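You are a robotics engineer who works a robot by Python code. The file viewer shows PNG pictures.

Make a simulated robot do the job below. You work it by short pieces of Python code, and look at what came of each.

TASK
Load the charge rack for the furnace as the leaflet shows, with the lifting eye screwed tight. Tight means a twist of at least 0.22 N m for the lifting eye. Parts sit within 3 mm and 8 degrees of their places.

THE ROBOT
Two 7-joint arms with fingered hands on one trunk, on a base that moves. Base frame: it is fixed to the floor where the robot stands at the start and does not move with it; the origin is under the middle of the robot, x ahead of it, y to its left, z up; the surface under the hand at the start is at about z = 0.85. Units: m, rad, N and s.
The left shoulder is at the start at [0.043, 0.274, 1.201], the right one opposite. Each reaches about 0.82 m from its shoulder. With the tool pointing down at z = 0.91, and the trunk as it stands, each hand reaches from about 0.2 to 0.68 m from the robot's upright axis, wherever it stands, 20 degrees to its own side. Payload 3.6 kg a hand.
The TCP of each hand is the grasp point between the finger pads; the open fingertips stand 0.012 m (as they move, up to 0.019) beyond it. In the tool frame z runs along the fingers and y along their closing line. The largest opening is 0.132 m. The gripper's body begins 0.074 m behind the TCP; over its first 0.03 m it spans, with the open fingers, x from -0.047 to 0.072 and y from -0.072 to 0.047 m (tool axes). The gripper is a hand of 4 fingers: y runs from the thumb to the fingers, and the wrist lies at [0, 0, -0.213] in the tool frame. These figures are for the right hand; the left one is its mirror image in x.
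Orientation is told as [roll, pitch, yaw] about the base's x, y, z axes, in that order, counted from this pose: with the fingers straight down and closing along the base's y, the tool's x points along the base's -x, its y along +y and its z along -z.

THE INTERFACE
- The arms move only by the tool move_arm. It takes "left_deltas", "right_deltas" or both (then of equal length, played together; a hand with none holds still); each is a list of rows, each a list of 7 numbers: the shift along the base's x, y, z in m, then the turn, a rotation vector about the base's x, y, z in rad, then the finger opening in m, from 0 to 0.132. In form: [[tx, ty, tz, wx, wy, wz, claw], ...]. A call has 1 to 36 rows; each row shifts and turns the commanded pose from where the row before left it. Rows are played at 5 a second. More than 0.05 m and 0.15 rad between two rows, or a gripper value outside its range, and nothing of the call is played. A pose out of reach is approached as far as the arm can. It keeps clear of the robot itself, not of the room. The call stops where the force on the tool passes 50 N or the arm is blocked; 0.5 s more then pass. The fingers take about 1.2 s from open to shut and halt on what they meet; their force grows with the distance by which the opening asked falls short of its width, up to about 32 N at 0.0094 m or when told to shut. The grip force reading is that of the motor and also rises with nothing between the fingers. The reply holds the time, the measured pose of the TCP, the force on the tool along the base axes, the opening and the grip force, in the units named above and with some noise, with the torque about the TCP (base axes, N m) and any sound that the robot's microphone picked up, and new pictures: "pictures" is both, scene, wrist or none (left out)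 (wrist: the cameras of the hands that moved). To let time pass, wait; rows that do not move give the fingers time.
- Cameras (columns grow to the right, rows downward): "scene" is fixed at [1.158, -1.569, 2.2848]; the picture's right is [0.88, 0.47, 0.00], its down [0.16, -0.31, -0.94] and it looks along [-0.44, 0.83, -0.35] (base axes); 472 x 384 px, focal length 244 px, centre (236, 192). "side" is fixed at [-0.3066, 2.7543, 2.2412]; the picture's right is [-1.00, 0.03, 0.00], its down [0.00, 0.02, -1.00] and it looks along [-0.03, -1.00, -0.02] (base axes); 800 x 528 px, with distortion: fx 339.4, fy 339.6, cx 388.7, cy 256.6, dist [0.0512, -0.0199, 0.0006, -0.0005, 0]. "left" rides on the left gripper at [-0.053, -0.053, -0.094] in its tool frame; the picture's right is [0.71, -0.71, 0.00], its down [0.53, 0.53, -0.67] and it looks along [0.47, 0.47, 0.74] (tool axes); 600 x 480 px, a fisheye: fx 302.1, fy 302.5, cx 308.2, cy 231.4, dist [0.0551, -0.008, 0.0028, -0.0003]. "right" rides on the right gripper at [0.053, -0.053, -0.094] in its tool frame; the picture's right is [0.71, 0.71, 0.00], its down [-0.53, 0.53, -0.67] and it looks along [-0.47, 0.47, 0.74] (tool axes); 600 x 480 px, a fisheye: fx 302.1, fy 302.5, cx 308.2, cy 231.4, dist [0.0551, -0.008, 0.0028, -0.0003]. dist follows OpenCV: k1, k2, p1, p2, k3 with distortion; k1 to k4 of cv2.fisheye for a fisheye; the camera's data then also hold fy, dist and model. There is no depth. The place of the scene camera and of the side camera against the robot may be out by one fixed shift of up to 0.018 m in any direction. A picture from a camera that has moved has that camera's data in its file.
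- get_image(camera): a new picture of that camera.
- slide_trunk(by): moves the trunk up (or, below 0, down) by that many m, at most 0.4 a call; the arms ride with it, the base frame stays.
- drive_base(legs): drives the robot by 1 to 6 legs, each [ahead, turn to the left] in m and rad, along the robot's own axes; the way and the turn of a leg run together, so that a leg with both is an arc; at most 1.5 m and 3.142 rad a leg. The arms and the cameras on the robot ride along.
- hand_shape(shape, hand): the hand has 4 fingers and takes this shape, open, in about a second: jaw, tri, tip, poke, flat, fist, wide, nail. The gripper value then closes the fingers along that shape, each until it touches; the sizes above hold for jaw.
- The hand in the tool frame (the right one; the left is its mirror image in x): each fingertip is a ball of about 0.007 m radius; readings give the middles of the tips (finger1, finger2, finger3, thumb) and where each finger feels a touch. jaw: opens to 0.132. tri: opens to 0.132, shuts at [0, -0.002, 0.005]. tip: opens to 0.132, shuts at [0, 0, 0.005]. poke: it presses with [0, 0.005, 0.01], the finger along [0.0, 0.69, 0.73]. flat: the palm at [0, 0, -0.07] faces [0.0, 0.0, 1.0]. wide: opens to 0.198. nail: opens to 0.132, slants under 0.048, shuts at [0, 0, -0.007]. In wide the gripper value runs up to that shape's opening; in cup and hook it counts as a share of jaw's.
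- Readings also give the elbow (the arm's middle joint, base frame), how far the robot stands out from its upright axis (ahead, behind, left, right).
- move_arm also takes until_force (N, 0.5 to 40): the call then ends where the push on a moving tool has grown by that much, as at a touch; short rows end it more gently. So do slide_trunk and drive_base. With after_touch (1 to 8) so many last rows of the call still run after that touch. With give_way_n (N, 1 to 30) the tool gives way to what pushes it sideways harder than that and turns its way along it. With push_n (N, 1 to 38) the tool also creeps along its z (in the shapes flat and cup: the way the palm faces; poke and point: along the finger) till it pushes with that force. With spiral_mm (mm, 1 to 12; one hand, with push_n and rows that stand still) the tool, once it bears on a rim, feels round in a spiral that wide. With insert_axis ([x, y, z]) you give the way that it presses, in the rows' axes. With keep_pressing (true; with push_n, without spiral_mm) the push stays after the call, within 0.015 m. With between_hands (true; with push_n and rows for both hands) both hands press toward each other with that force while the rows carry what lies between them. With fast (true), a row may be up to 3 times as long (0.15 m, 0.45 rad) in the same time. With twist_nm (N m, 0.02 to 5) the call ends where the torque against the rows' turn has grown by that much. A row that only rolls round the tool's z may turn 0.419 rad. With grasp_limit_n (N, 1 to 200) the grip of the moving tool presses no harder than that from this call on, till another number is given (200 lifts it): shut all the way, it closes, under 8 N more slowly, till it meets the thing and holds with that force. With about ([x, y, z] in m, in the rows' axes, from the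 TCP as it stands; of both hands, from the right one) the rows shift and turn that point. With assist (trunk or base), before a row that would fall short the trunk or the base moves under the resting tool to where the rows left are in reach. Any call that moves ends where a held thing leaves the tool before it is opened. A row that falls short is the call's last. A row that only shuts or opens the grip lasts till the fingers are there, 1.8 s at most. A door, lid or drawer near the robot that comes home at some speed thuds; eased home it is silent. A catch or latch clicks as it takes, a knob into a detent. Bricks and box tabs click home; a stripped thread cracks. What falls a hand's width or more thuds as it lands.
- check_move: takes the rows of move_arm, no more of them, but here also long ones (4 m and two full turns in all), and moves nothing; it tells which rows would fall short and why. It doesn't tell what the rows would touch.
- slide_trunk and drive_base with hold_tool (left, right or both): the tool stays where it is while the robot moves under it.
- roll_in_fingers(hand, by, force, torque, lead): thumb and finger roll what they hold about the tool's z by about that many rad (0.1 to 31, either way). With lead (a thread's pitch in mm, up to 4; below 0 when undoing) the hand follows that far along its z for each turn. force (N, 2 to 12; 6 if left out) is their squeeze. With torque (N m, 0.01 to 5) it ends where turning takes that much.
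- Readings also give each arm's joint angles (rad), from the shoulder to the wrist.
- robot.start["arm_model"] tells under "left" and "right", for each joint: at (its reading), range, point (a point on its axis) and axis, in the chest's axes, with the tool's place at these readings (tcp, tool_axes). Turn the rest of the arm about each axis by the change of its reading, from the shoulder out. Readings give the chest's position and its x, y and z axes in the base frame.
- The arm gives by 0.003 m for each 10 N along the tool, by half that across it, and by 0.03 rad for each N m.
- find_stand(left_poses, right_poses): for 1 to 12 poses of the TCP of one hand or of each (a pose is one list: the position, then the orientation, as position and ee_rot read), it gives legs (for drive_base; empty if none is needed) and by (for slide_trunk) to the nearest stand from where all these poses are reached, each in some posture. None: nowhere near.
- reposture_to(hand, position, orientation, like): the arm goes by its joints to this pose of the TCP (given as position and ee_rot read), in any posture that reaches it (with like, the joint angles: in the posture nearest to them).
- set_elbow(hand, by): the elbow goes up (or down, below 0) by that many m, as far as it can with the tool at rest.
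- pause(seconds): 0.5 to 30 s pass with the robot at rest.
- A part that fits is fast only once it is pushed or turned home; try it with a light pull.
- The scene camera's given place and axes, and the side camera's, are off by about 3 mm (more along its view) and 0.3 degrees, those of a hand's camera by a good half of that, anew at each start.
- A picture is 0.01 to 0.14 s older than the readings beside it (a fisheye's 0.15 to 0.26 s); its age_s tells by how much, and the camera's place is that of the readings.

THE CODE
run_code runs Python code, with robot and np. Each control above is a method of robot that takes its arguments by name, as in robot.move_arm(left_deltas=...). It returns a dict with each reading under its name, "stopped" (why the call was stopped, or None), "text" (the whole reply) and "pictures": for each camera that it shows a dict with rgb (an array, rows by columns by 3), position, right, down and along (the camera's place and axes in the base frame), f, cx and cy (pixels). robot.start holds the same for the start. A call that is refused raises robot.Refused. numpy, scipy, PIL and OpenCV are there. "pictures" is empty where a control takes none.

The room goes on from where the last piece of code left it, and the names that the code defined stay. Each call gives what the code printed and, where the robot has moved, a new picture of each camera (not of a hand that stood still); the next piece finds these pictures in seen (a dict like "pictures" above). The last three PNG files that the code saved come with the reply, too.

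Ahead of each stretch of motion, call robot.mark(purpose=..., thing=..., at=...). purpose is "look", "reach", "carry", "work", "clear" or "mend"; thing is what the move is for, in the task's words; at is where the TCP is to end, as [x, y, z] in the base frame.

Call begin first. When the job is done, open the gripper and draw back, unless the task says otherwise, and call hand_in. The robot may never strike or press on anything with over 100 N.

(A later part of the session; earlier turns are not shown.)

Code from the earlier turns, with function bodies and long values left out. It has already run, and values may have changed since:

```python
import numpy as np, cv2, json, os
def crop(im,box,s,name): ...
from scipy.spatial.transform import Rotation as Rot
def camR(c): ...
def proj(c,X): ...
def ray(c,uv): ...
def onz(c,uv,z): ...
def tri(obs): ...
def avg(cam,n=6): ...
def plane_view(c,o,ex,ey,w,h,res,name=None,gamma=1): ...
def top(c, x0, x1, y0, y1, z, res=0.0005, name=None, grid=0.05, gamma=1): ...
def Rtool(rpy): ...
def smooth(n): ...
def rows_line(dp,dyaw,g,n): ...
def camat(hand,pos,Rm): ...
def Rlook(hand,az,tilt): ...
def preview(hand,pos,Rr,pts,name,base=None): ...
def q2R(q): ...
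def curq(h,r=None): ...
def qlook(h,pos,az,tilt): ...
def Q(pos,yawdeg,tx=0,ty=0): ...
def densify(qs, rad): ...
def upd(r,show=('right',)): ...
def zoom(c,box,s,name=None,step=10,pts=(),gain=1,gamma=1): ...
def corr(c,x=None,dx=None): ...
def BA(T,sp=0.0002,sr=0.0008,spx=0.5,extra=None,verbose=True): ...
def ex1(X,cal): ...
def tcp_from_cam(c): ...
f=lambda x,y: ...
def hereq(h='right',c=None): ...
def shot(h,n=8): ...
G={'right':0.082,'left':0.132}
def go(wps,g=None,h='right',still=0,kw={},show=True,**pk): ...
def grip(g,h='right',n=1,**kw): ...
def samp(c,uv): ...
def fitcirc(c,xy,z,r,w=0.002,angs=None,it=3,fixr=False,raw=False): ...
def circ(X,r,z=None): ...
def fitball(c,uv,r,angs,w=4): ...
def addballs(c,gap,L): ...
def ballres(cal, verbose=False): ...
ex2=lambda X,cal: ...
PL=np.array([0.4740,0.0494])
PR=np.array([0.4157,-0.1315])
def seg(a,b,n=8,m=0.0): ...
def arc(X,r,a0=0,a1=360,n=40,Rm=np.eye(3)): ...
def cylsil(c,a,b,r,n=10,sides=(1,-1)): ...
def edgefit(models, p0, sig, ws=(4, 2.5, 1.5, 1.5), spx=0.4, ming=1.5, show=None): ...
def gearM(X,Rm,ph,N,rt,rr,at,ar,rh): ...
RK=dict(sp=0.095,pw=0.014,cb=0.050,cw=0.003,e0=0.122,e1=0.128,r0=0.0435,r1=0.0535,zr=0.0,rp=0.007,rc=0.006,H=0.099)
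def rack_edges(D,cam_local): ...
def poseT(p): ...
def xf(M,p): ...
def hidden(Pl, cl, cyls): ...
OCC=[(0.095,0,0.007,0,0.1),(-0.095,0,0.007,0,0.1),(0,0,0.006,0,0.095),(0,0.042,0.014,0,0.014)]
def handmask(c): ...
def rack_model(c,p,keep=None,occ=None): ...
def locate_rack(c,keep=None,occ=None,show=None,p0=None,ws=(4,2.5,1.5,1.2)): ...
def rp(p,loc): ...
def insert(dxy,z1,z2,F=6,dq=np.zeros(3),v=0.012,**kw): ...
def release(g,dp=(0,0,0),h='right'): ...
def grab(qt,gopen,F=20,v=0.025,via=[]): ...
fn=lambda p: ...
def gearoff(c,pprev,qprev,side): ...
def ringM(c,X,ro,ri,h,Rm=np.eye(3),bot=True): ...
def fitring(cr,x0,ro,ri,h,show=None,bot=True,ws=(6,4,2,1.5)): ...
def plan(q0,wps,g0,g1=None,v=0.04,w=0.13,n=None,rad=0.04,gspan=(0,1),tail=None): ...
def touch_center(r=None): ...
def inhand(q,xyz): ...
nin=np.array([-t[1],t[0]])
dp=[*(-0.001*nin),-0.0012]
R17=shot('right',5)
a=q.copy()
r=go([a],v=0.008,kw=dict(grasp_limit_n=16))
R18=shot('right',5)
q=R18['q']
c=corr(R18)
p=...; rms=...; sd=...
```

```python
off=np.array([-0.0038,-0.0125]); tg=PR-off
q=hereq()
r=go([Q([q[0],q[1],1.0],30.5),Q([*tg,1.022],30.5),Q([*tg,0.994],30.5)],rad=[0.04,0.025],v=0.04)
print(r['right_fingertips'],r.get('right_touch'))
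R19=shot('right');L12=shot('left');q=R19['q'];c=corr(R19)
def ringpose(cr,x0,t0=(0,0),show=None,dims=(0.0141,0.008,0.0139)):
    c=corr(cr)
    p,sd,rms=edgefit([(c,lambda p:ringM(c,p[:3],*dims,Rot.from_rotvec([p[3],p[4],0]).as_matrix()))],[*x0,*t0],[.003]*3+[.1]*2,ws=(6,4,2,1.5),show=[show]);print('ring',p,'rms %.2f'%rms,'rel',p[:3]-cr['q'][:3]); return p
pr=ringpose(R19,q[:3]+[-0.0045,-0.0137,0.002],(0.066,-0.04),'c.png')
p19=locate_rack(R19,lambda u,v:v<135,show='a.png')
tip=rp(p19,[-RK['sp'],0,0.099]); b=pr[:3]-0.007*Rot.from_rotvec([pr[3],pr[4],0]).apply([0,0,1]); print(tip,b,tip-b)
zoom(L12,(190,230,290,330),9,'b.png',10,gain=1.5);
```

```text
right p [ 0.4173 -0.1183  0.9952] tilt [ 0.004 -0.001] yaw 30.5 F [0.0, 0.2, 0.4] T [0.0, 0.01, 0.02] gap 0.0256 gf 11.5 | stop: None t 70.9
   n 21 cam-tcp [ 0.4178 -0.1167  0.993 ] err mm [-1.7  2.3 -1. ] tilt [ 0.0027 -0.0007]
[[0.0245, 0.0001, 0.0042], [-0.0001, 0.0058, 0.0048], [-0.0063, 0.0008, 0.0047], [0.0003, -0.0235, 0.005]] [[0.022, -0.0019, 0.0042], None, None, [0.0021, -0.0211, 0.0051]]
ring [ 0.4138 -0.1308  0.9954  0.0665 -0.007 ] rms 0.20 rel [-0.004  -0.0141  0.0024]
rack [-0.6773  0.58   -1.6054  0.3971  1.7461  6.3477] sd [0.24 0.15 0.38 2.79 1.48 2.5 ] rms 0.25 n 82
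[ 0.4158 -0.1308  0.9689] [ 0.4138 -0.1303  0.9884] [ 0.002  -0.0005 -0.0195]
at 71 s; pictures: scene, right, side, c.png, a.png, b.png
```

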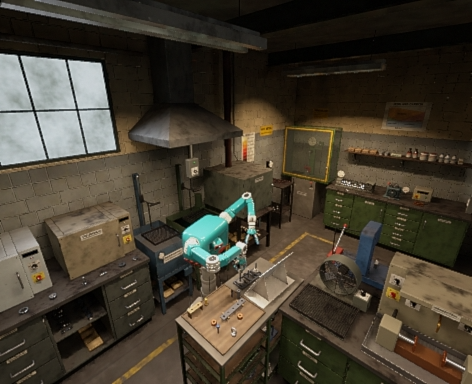

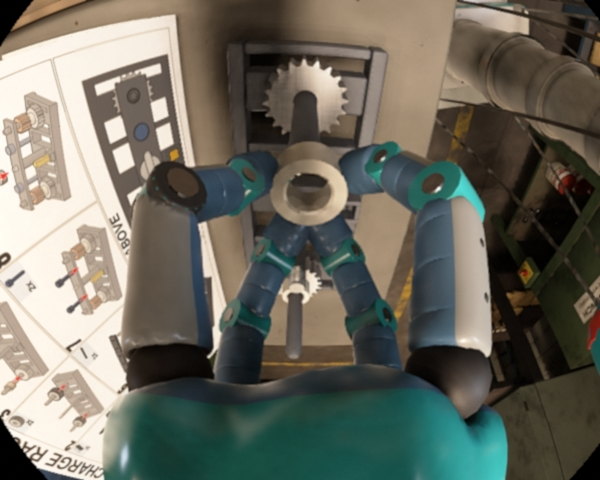

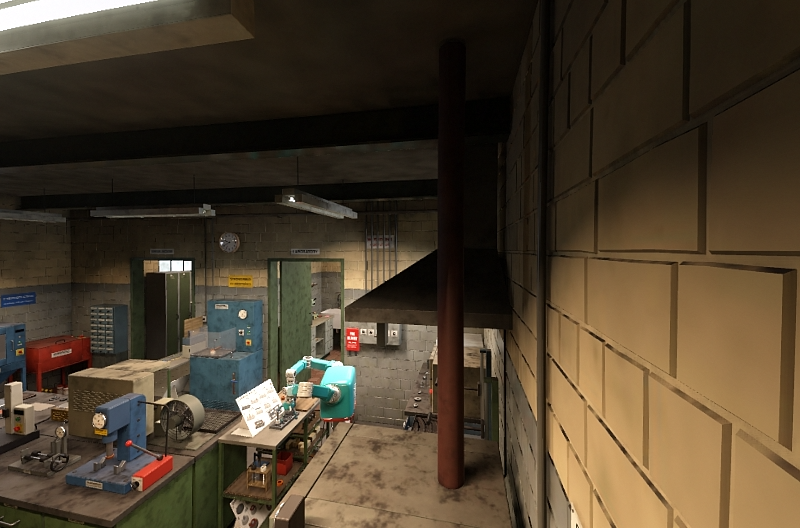

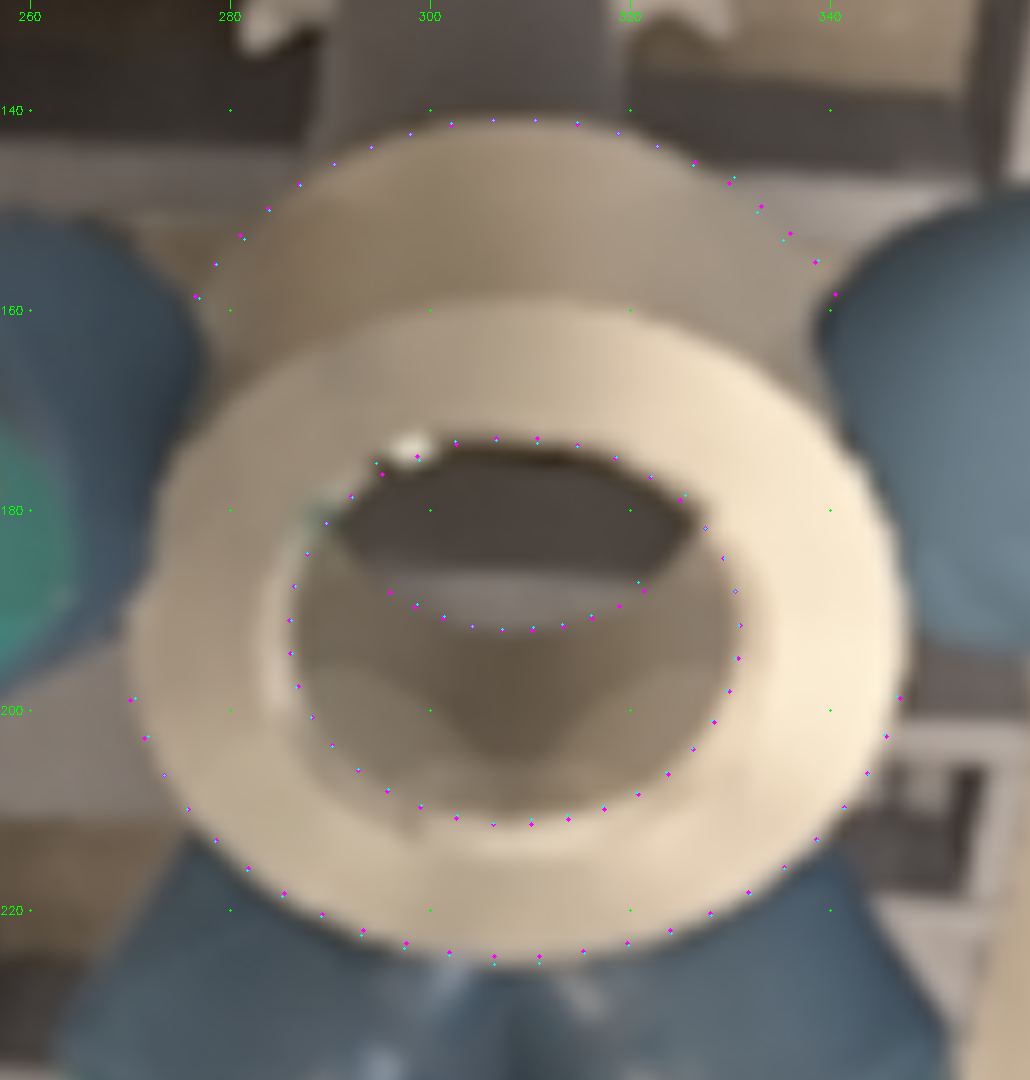

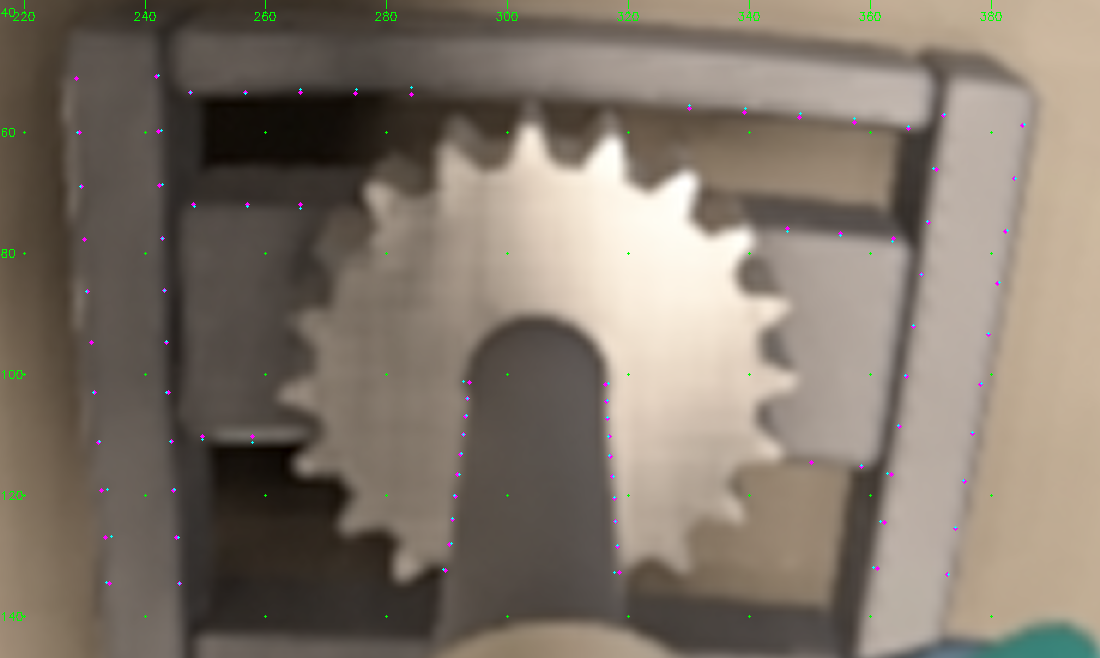

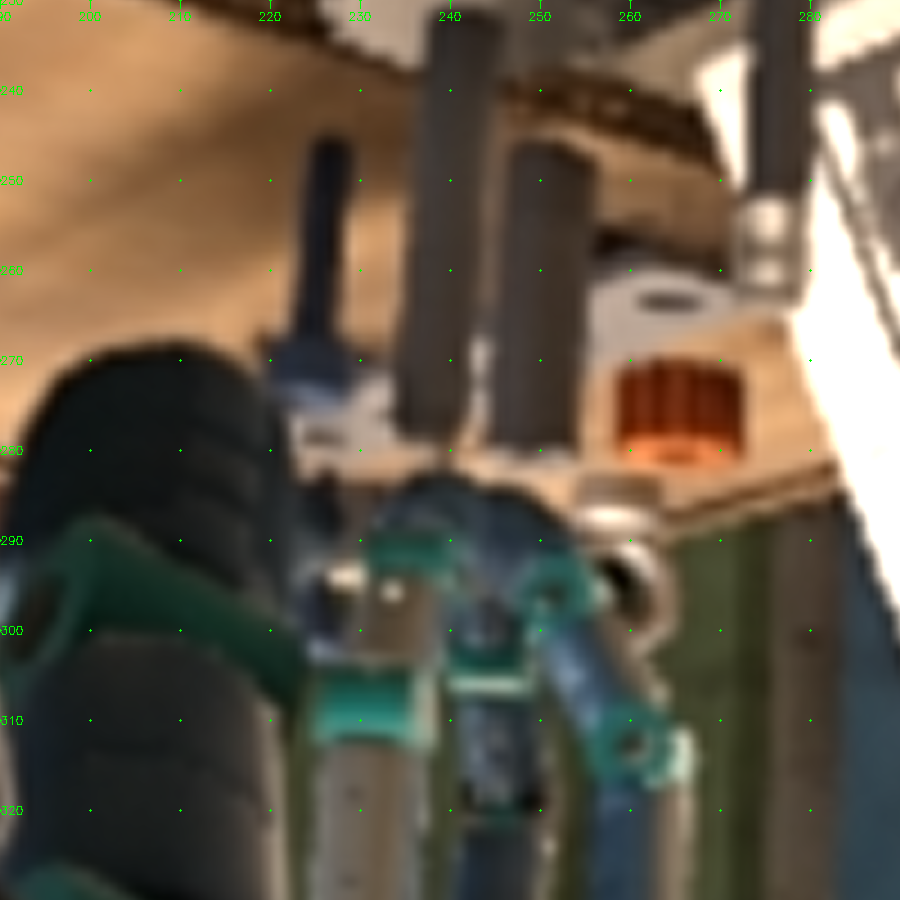

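```python
r=insert(np.array([0.0015,-0.0010]),q[2]-0.005,0.904,F=4)
print(r['right_fingertips'],r.get('right_touch'))
R20=shot('right',5)
```

```text
right p [ 0.4181 -0.1178  0.9078] tilt [ 0.004 -0.001] yaw 30.5 F [-0.2, -0.2, -0.4] T [-0.02, 0.03, -0.01] gap 0.0255 gf 11.3 | stop: None t 75.2
   n 10 cam-tcp [ 0.42   -0.1174  0.9051] err mm [0.7 0.3 1.1] tilt [ 0.0032 -0.0019]
[[0.0245, 0.0001, 0.0042], [-0.0001, 0.0058, 0.0048], [-0.0063, 0.0008, 0.0047], [0.0003, -0.0235, 0.005]] [[0.0203, -0.0023, 0.0044], None, None, [0.0025, -0.0208, 0.0048]]
at 75 s; pictures: scene, right, side
```

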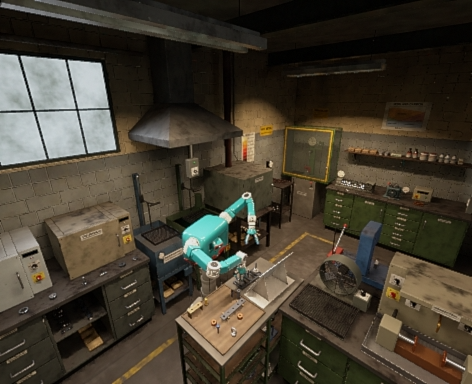

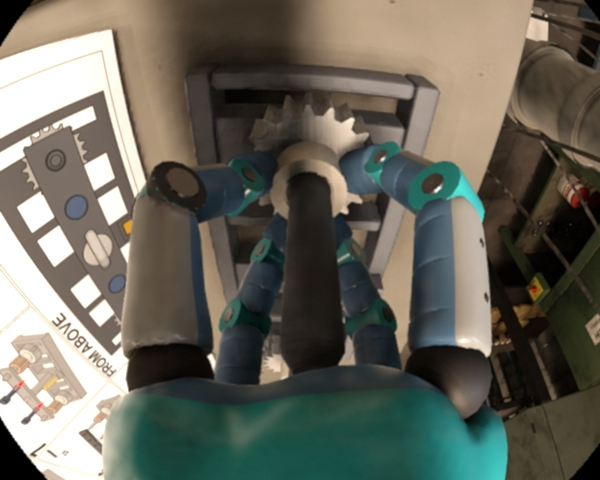

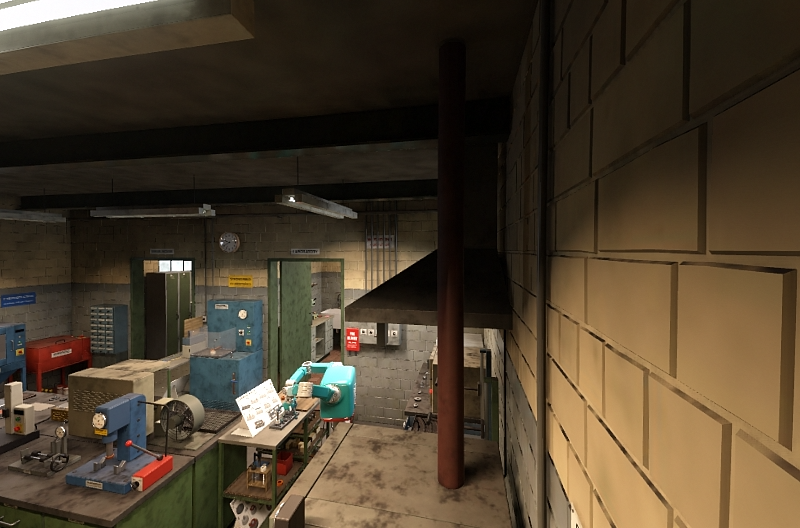

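```python
robot.mark(purpose='clear',thing='second spacer',at=[0.42,-0.117,1.01])
release(0.058,(0,0,-0.001))
q=hereq()
robot.mark(purpose='reach',thing='first copper pinion',at=[0.4337,-0.5576,0.876])
r=go([Q([q[0],q[1],1.025],30.5),Q([0.4337,-0.5576,1.015],20),Q([0.4337,-0.5576,0.92],20)],0.058,rad=[0.025,0.05],v=0.045)
R21=shot('right'); c21=corr(R21); q=R21['q']
zoom(R21,(150,70,450,350),4.5,'a.png',20)
L13=shot('left',4); zoom(L13,(190,120,390,290),6,'c.png',10,gain=1.4);
```

```text
right p [ 0.4186 -0.118   0.9051] tilt [ 0.004 -0.001] yaw 30.5 F [-0.4, 0.7, -0.1] T [0.01, -0.04, 0.05] gap 0.0454 gf 0.1 | stop: None t 76.1
right p [ 0.4335 -0.5583  0.9197] tilt [-0.003  0.002] yaw 19.9 F [0.0, -0.5, -1.2] T [0.03, -0.01, -0.01] gap 0.0576 gf 0.1 | stop: None t 80.2
   n 18 cam-tcp [ 0.4336 -0.5577  0.9205] err mm [-0.1 -0.1  0.5] tilt [-0.0042  0.0023]
at 80 s; pictures: scene, right, side, a.png, c.png
```

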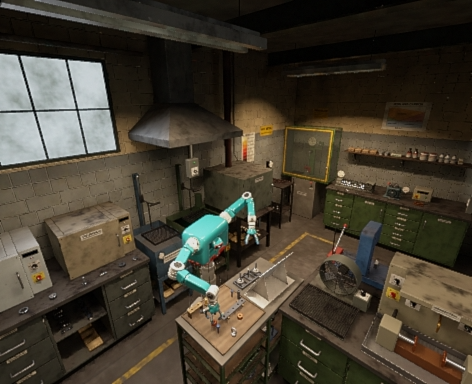

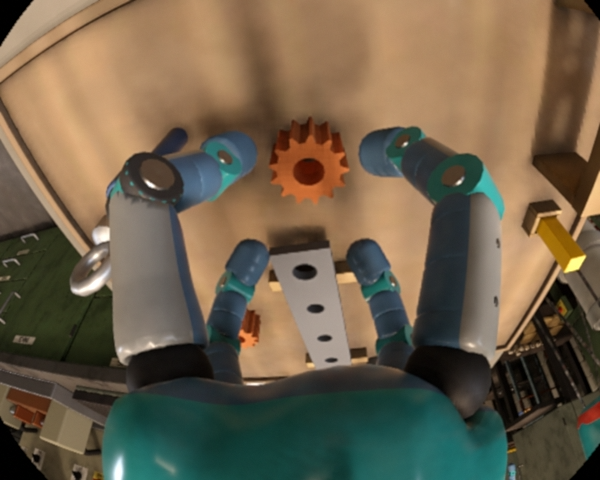

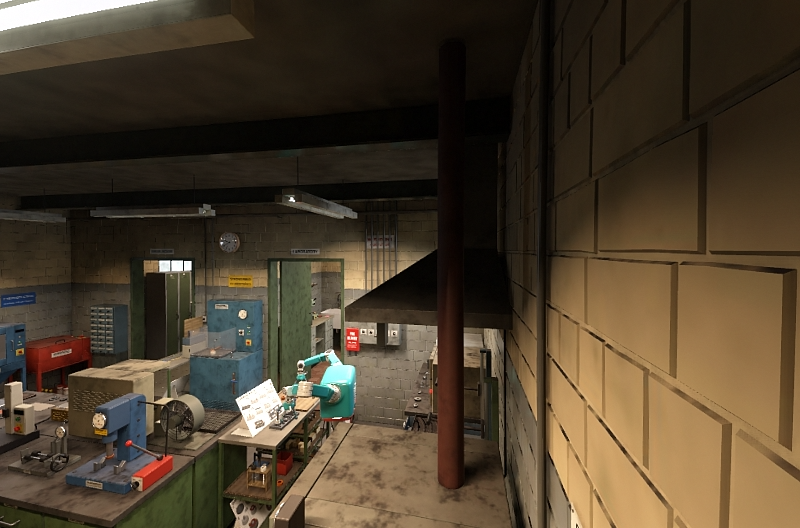

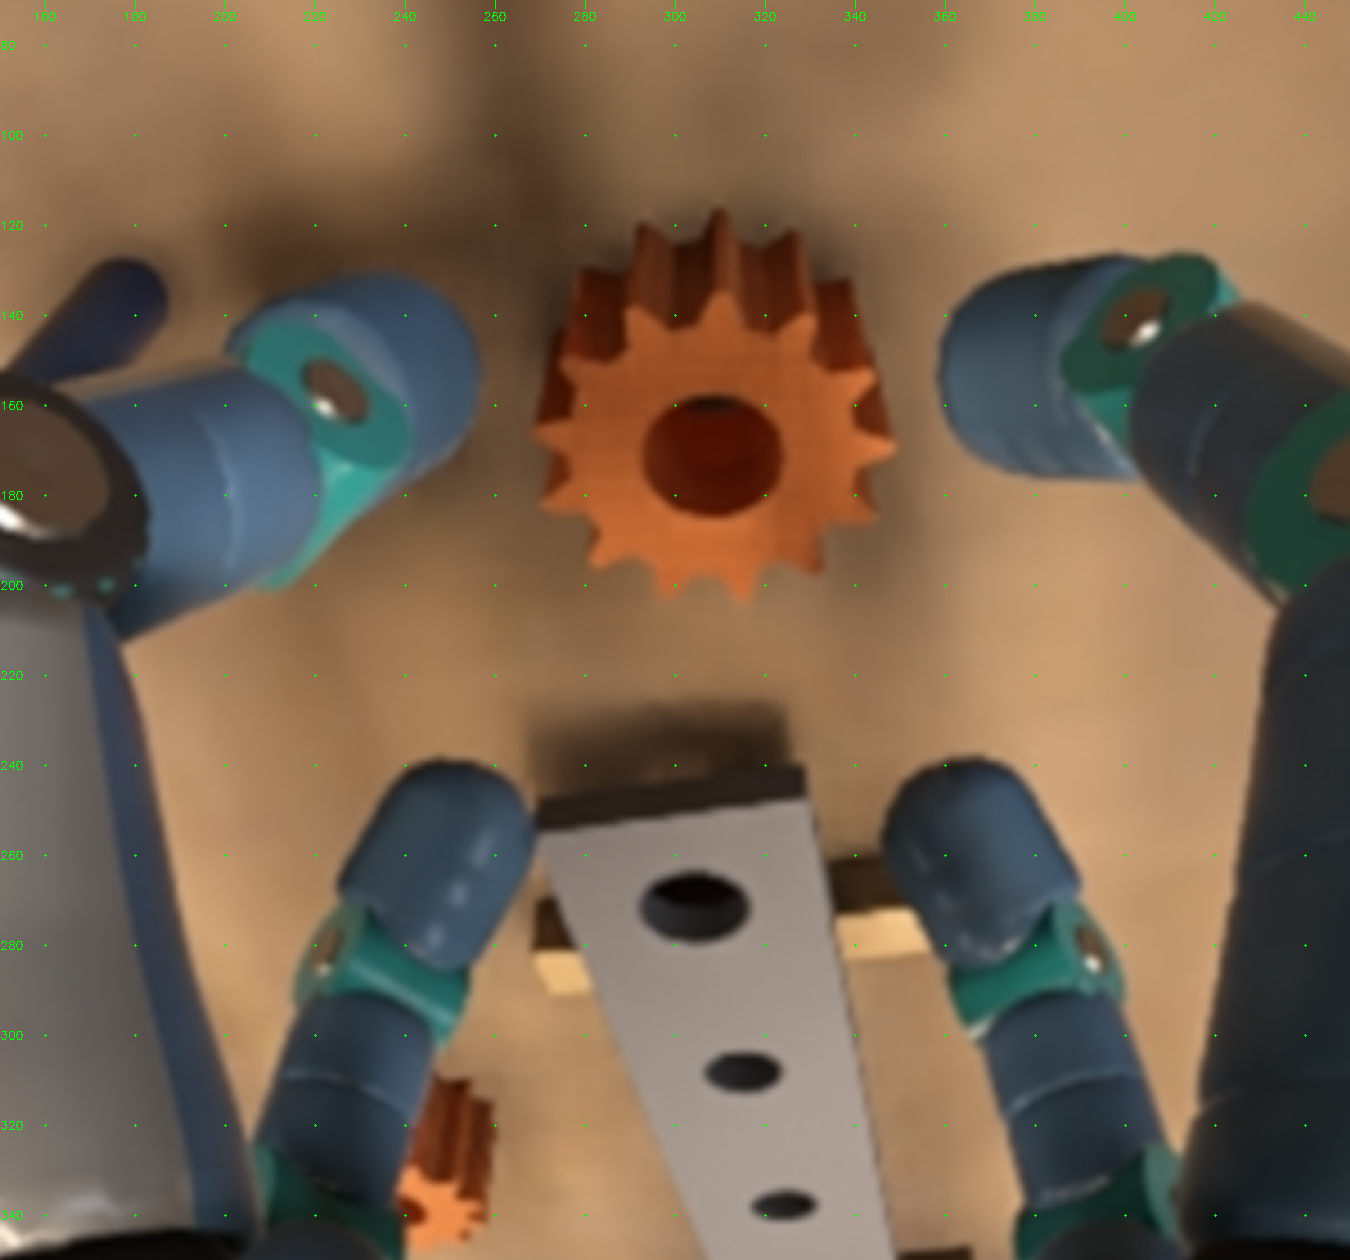

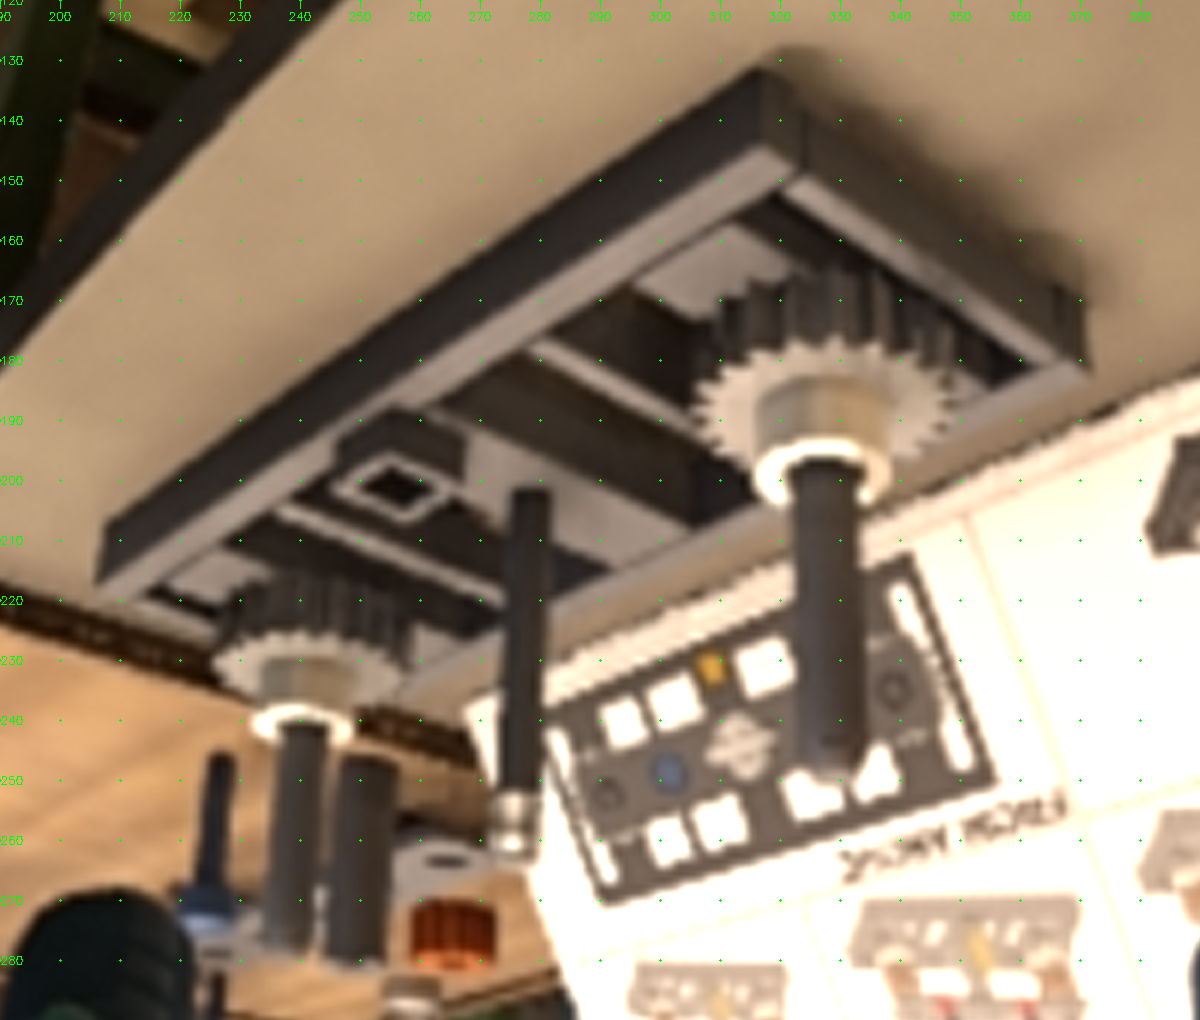

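```python
x0=onz(c21,(308.4,171.6),0.8815); t0=onz(c21,(310.3,134.5),0.8815); ph=np.arctan2(*(t0-x0)[1::-1]); print(x0,np.linalg.norm(t0-x0))
fn=lambda p:gearM(p[:3],np.eye(3),p[3],13,p[4],p[5],0.035,p[6],0.0078)
pc,sd,rms=edgefit([(c21,fn)],[*x0,ph,0.020,0.016,0.15],[.002,.002,.002,.05,.002,.002,.04],show=['a.png']);print(pc,sd,rms)
PIN=(pc[4],pc[5],0.035,pc[6],0.0078)
dd=np.array([np.cos(ph),np.sin(ph)])
for h in(0.024,0.026,0.028): print(h,proj(c21,[*(pc[:2]+dd*pc[4]),pc[2]-h]),proj(c21,[*(pc[:2]-dd*0.0078),pc[2]-h]))
def pinionpose(cr,x0,ph,show=None):
    p,sd,rms=edgefit([(corr(cr),lambda p:gearM(p[:3],Rot.from_rotvec([p[3],p[4],0]).as_matrix(),p[5],13,*PIN))],[*x0,0,0,ph],[.003]*3+[.1]*3,ws=(6,4,2.5,1.5,1.5),show=[show]);print('pinion',p,'rms %.2f'%rms,'rel',p[:3]-cr['q'][:3]); return p
if rms<0.25 and abs(pc[2]-0.8815)<0.004:
    r=grab(Q([pc[0],pc[1],pc[2]-0.005],20),0.056,F=18,v=0.015)
    R22=shot('right',5); pc2=pinionpose(R22,R22['q'][:3]+[0,0,0.005],pc[3],'b.png')
```

```text
[ 0.4335 -0.5565  0.8815] 0.019911752108283273
[ 0.4336 -0.5563  0.8813 -2.0606  0.0202  0.0161  0.1505] [0.0001 0.0003 0.0005 0.0021 0.0003 0.0001 0.0087] 0.09681048188157171
0.024 [309.7834 116.2167] [307.5392 162.2226]
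0.026 [309.7508 114.9388] [307.5309 160.5751]
0.028 [309.7188 113.689 ] [307.5228 158.9593]
right p [ 0.4334 -0.5575  0.877 ] tilt [-0.003  0.002] yaw 19.9 F [0.0, 0.3, -0.5] T [-0.01, 0.0, 0.05] gap 0.0332 gf 12.8 | stop: None t 83.2
  tips [[0.0233, -0.0005, 0.005], [0.0003, 0.0226, 0.0051], [-0.0214, -0.0003, 0.0047], [0.0001, -0.0226, 0.005]] touch [[0.0188, -0.0013, 0.0047], [0.0005, 0.0181, 0.0047], [-0.0179, 0.0017, 0.0049], [-0.0006, -0.0186, 0.0049]]
  cam-tcp [ 0.4339 -0.5567  0.8755]
pinion [ 0.434  -0.5566  0.8819  0.0009  0.0088 -2.0224] rms 0.12 rel [0.0001 0.0001 0.0064]
at 83 s; pictures: scene, right, side, a.png, b.png
```

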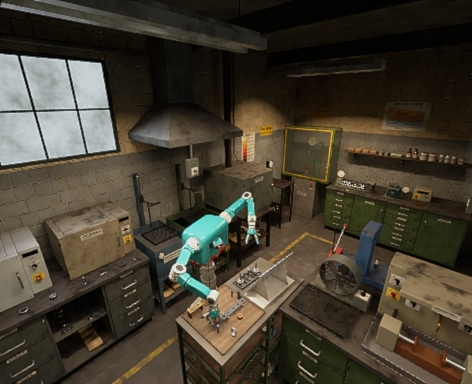

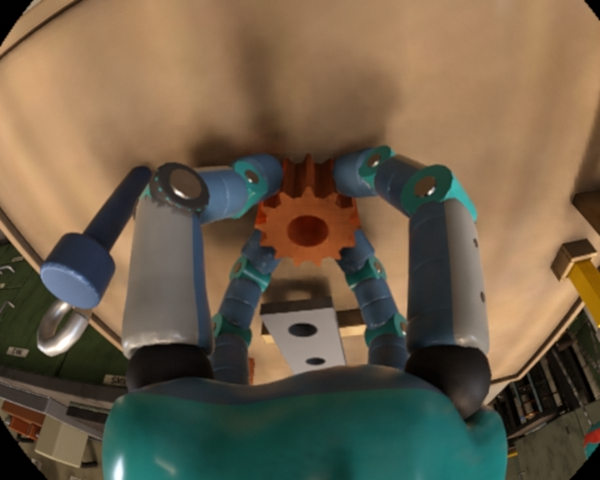

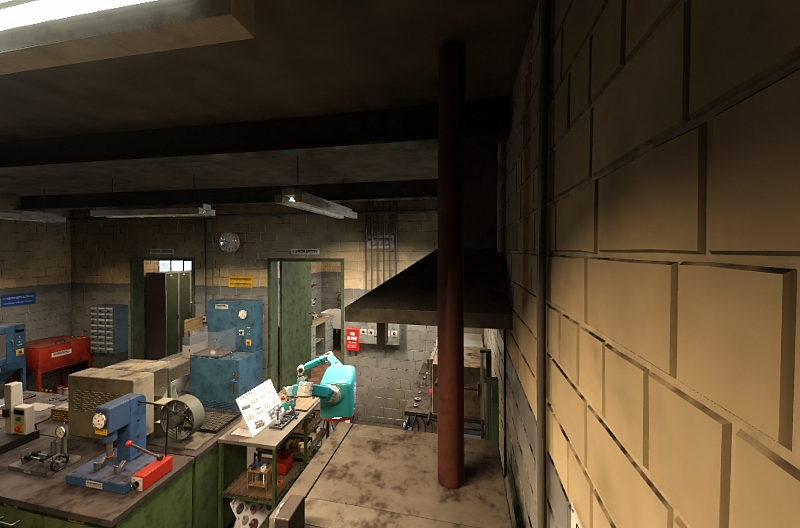

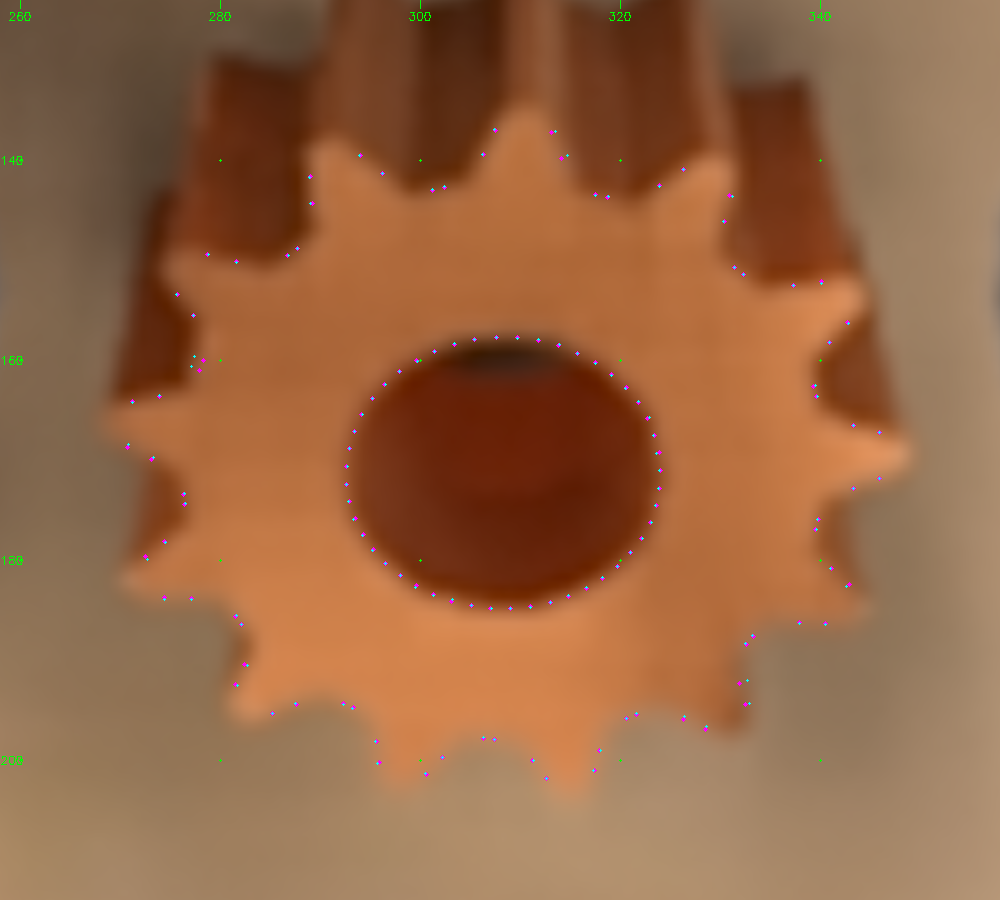

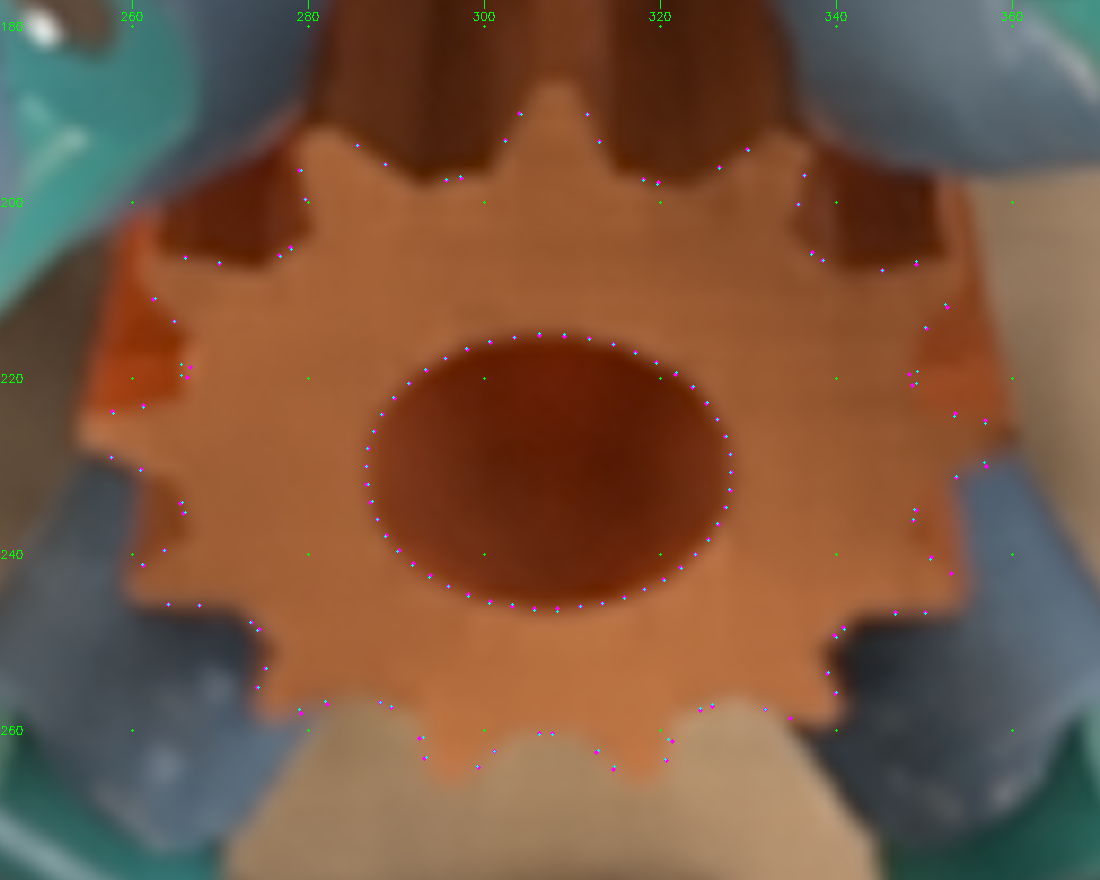

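```python
robot.mark(purpose='carry',thing='first copper pinion',at=[0.474,0.0494,0.9215])
q=hereq()
r=go([Q([q[0],q[1],1.005],20),Q([0.42,-0.15,1.025],27),Q([*PL,1.025],27),Q([*PL,0.998],27)],rad=[0.05,0.1,0.02],v=0.045)
R23=shot('right',6);q=R23['q']
pc3=pinionpose(R23,q[:3]+[0,0,0.0064],pc2[5]+np.radians(7))
OCC+= [(0.095,0,0.0145,0,0.032),(-0.095,0,0.0145,0,0.032)]
p23=locate_rack(R23,lambda u,v:v<150,show='a.png')
tip=rp(p23,[RK['sp'],0,0.099]); b=pc3[:3]-0.0245*Rot.from_rotvec([pc3[3],pc3[4],0]).apply([0,0,1]); d=tip-b; print(tip,b,d)
L14=shot('left',4);zoom(L14,(280,210,380,310),9,'b.png',10,gain=1.3);
```

```text
right p [0.4739 0.0506 0.9976] tilt [ 0.01  -0.006] yaw 27.2 F [0.5, 0.1, -0.7] T [-0.01, 0.0, 0.02] gap 0.0337 gf 18.1 | stop: None t 87.9
   n 21 cam-tcp [0.4753 0.0494 0.9964] err mm [ 1.3 -0.  -1.6] tilt [ 0.0098 -0.0029]
pinion [ 0.4754  0.0496  1.003   0.0162 -0.0023 -1.8765] rms 0.10 rel [0.0002 0.0002 0.0066]
rack [ 0.6391 -0.8443 -1.6172  2.7486  1.7644 -1.1467] sd [0.11 0.08 0.4  3.49 1.74 1.36] rms 0.23 n 125
[0.4748 0.0482 0.9691] [0.4755 0.05   0.9785] [-0.0007 -0.0018 -0.0094]
at 88 s; pictures: scene, right, side, a.png, b.png
```

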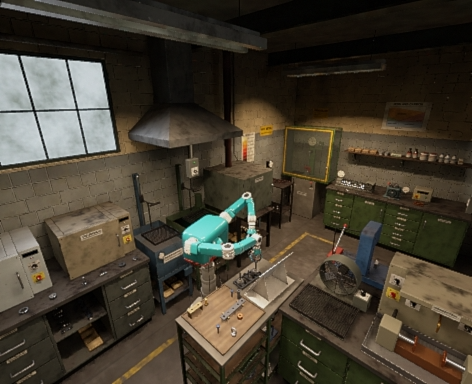

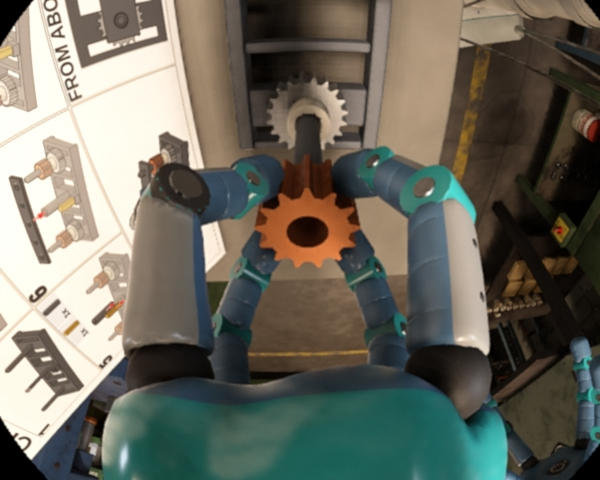

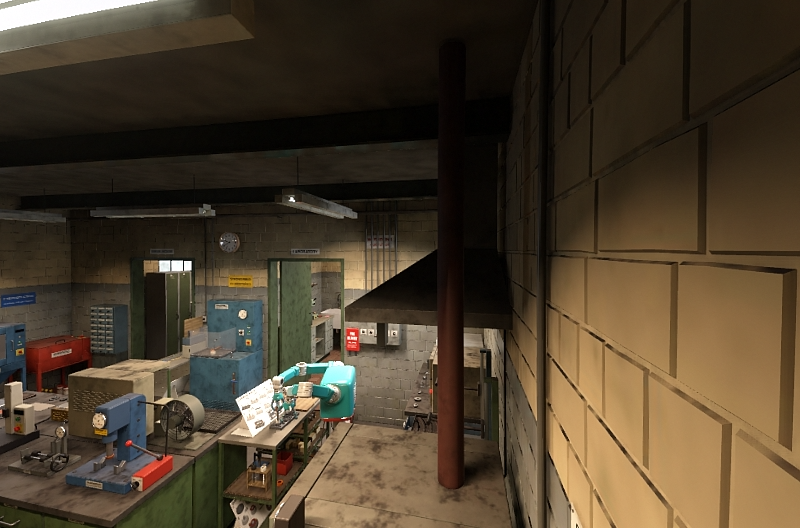

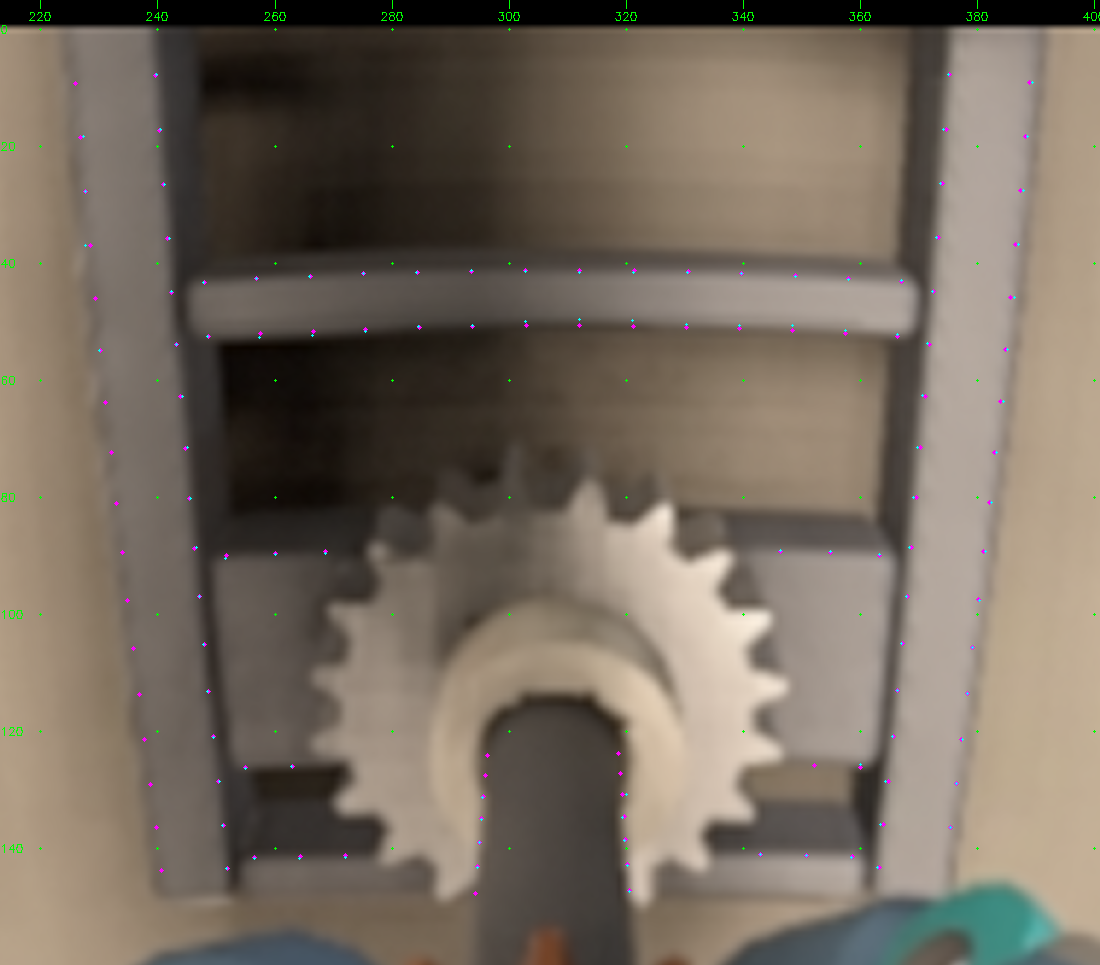

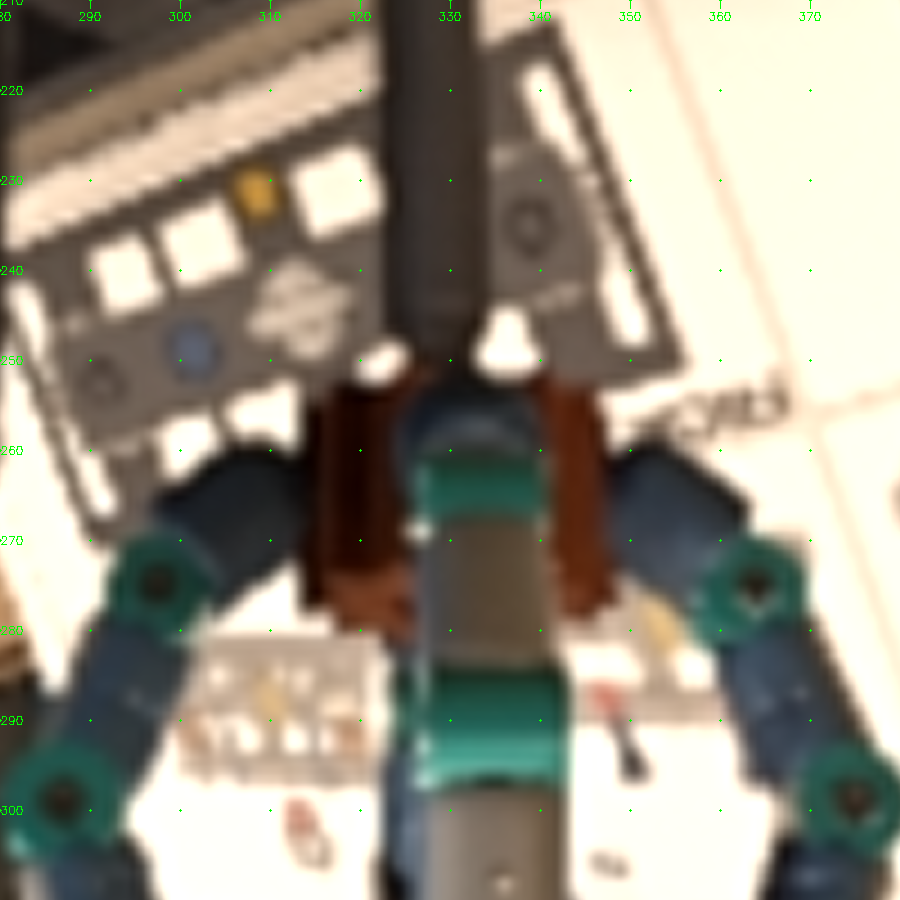

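```python
r=insert(d[:2]+[-0.0003,0.0003],q[2]-0.004,0.9195,F=4,dq=np.array([-0.009,0.002,0]))
R24=shot('right',4)
```

```text
right p [0.4725 0.0486 0.9255] tilt [-0.002 -0.001] yaw 27.2 F [0.3, 0.7, 0.1] T [-0.04, 0.01, -0.02] gap 0.0337 gf 18.5 | stop: stopped in row 9 (right hand): the force on the tool changed by as much as was asked; the commanded pose now lies on the row's line, as far along as the tool got t 92.1
   n 9 cam-tcp [0.4745 0.0494 0.924 ] err mm [0.3 1.6 4.5] tilt [-0.0028 -0.0008]
at 92 s; pictures: scene, right, side
```

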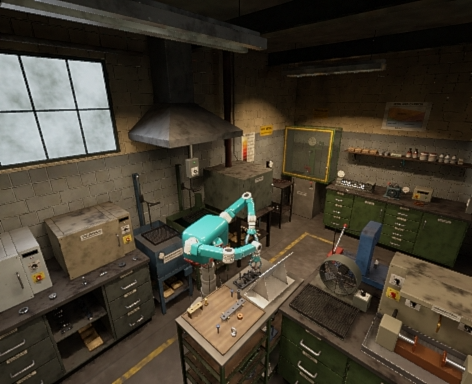

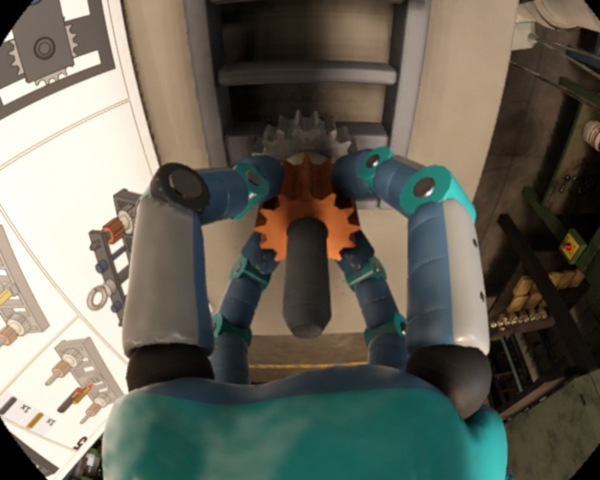

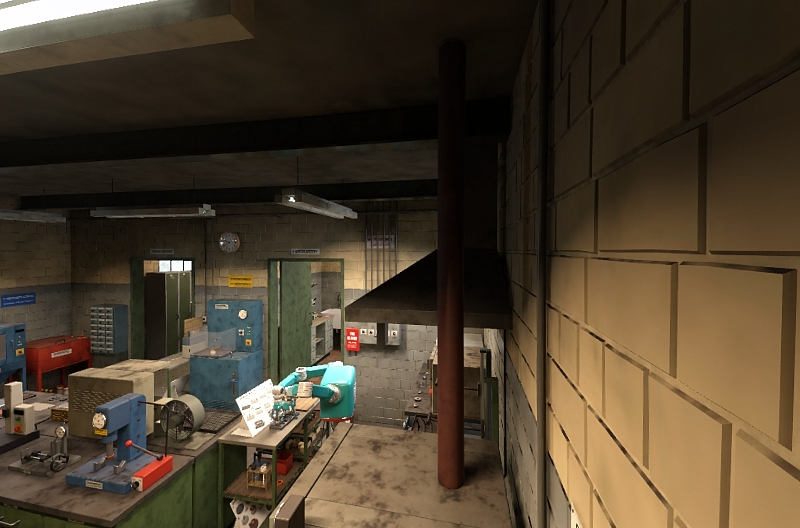

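```python
robot.mark(purpose='clear',thing='first copper pinion',at=[0.474,0.049,1.01])
release(0.056)
q=hereq()
robot.mark(purpose='reach',thing='second copper pinion',at=[0.565,-0.4303,0.876])
r=go([Q([q[0],q[1],1.025],27),Q([0.42,-0.28,1.015],27),Q([0.565,-0.4303,1.0],27),Q([0.565,-0.4303,0.92],27)],0.056,rad=[0.025,0.1,0.05],v=0.045)
R25=shot('right'); c25=corr(R25); q=R25['q']
zoom(R25,(150,70,450,350),4.5,'a.png',20)
L15=shot('left',4); zoom(L15,(190,120,390,290),6,'c.png',10,gain=1.4);
```

```text
right p [0.4708 0.0504 0.924 ] tilt [-0.002 -0.001] yaw 27.2 F [-0.3, 0.2, -0.1] T [0.04, -0.02, 0.01] gap 0.0554 gf 0.1 | stop: None t 93.4
right p [ 0.5658 -0.4312  0.9208] tilt [-0.002 -0.001] yaw 27.2 F [-0.4, -0.2, 0.8] T [0.01, -0.01, 0.01] gap 0.056 gf 0.0 | stop: None t 97.7
   n 20 cam-tcp [ 0.5651 -0.4309  0.92  ] err mm [ 0.1 -0.6 -0. ] tilt [-0.0031  0.0008]
at 98 s; pictures: scene, right, side, a.png, c.png
```

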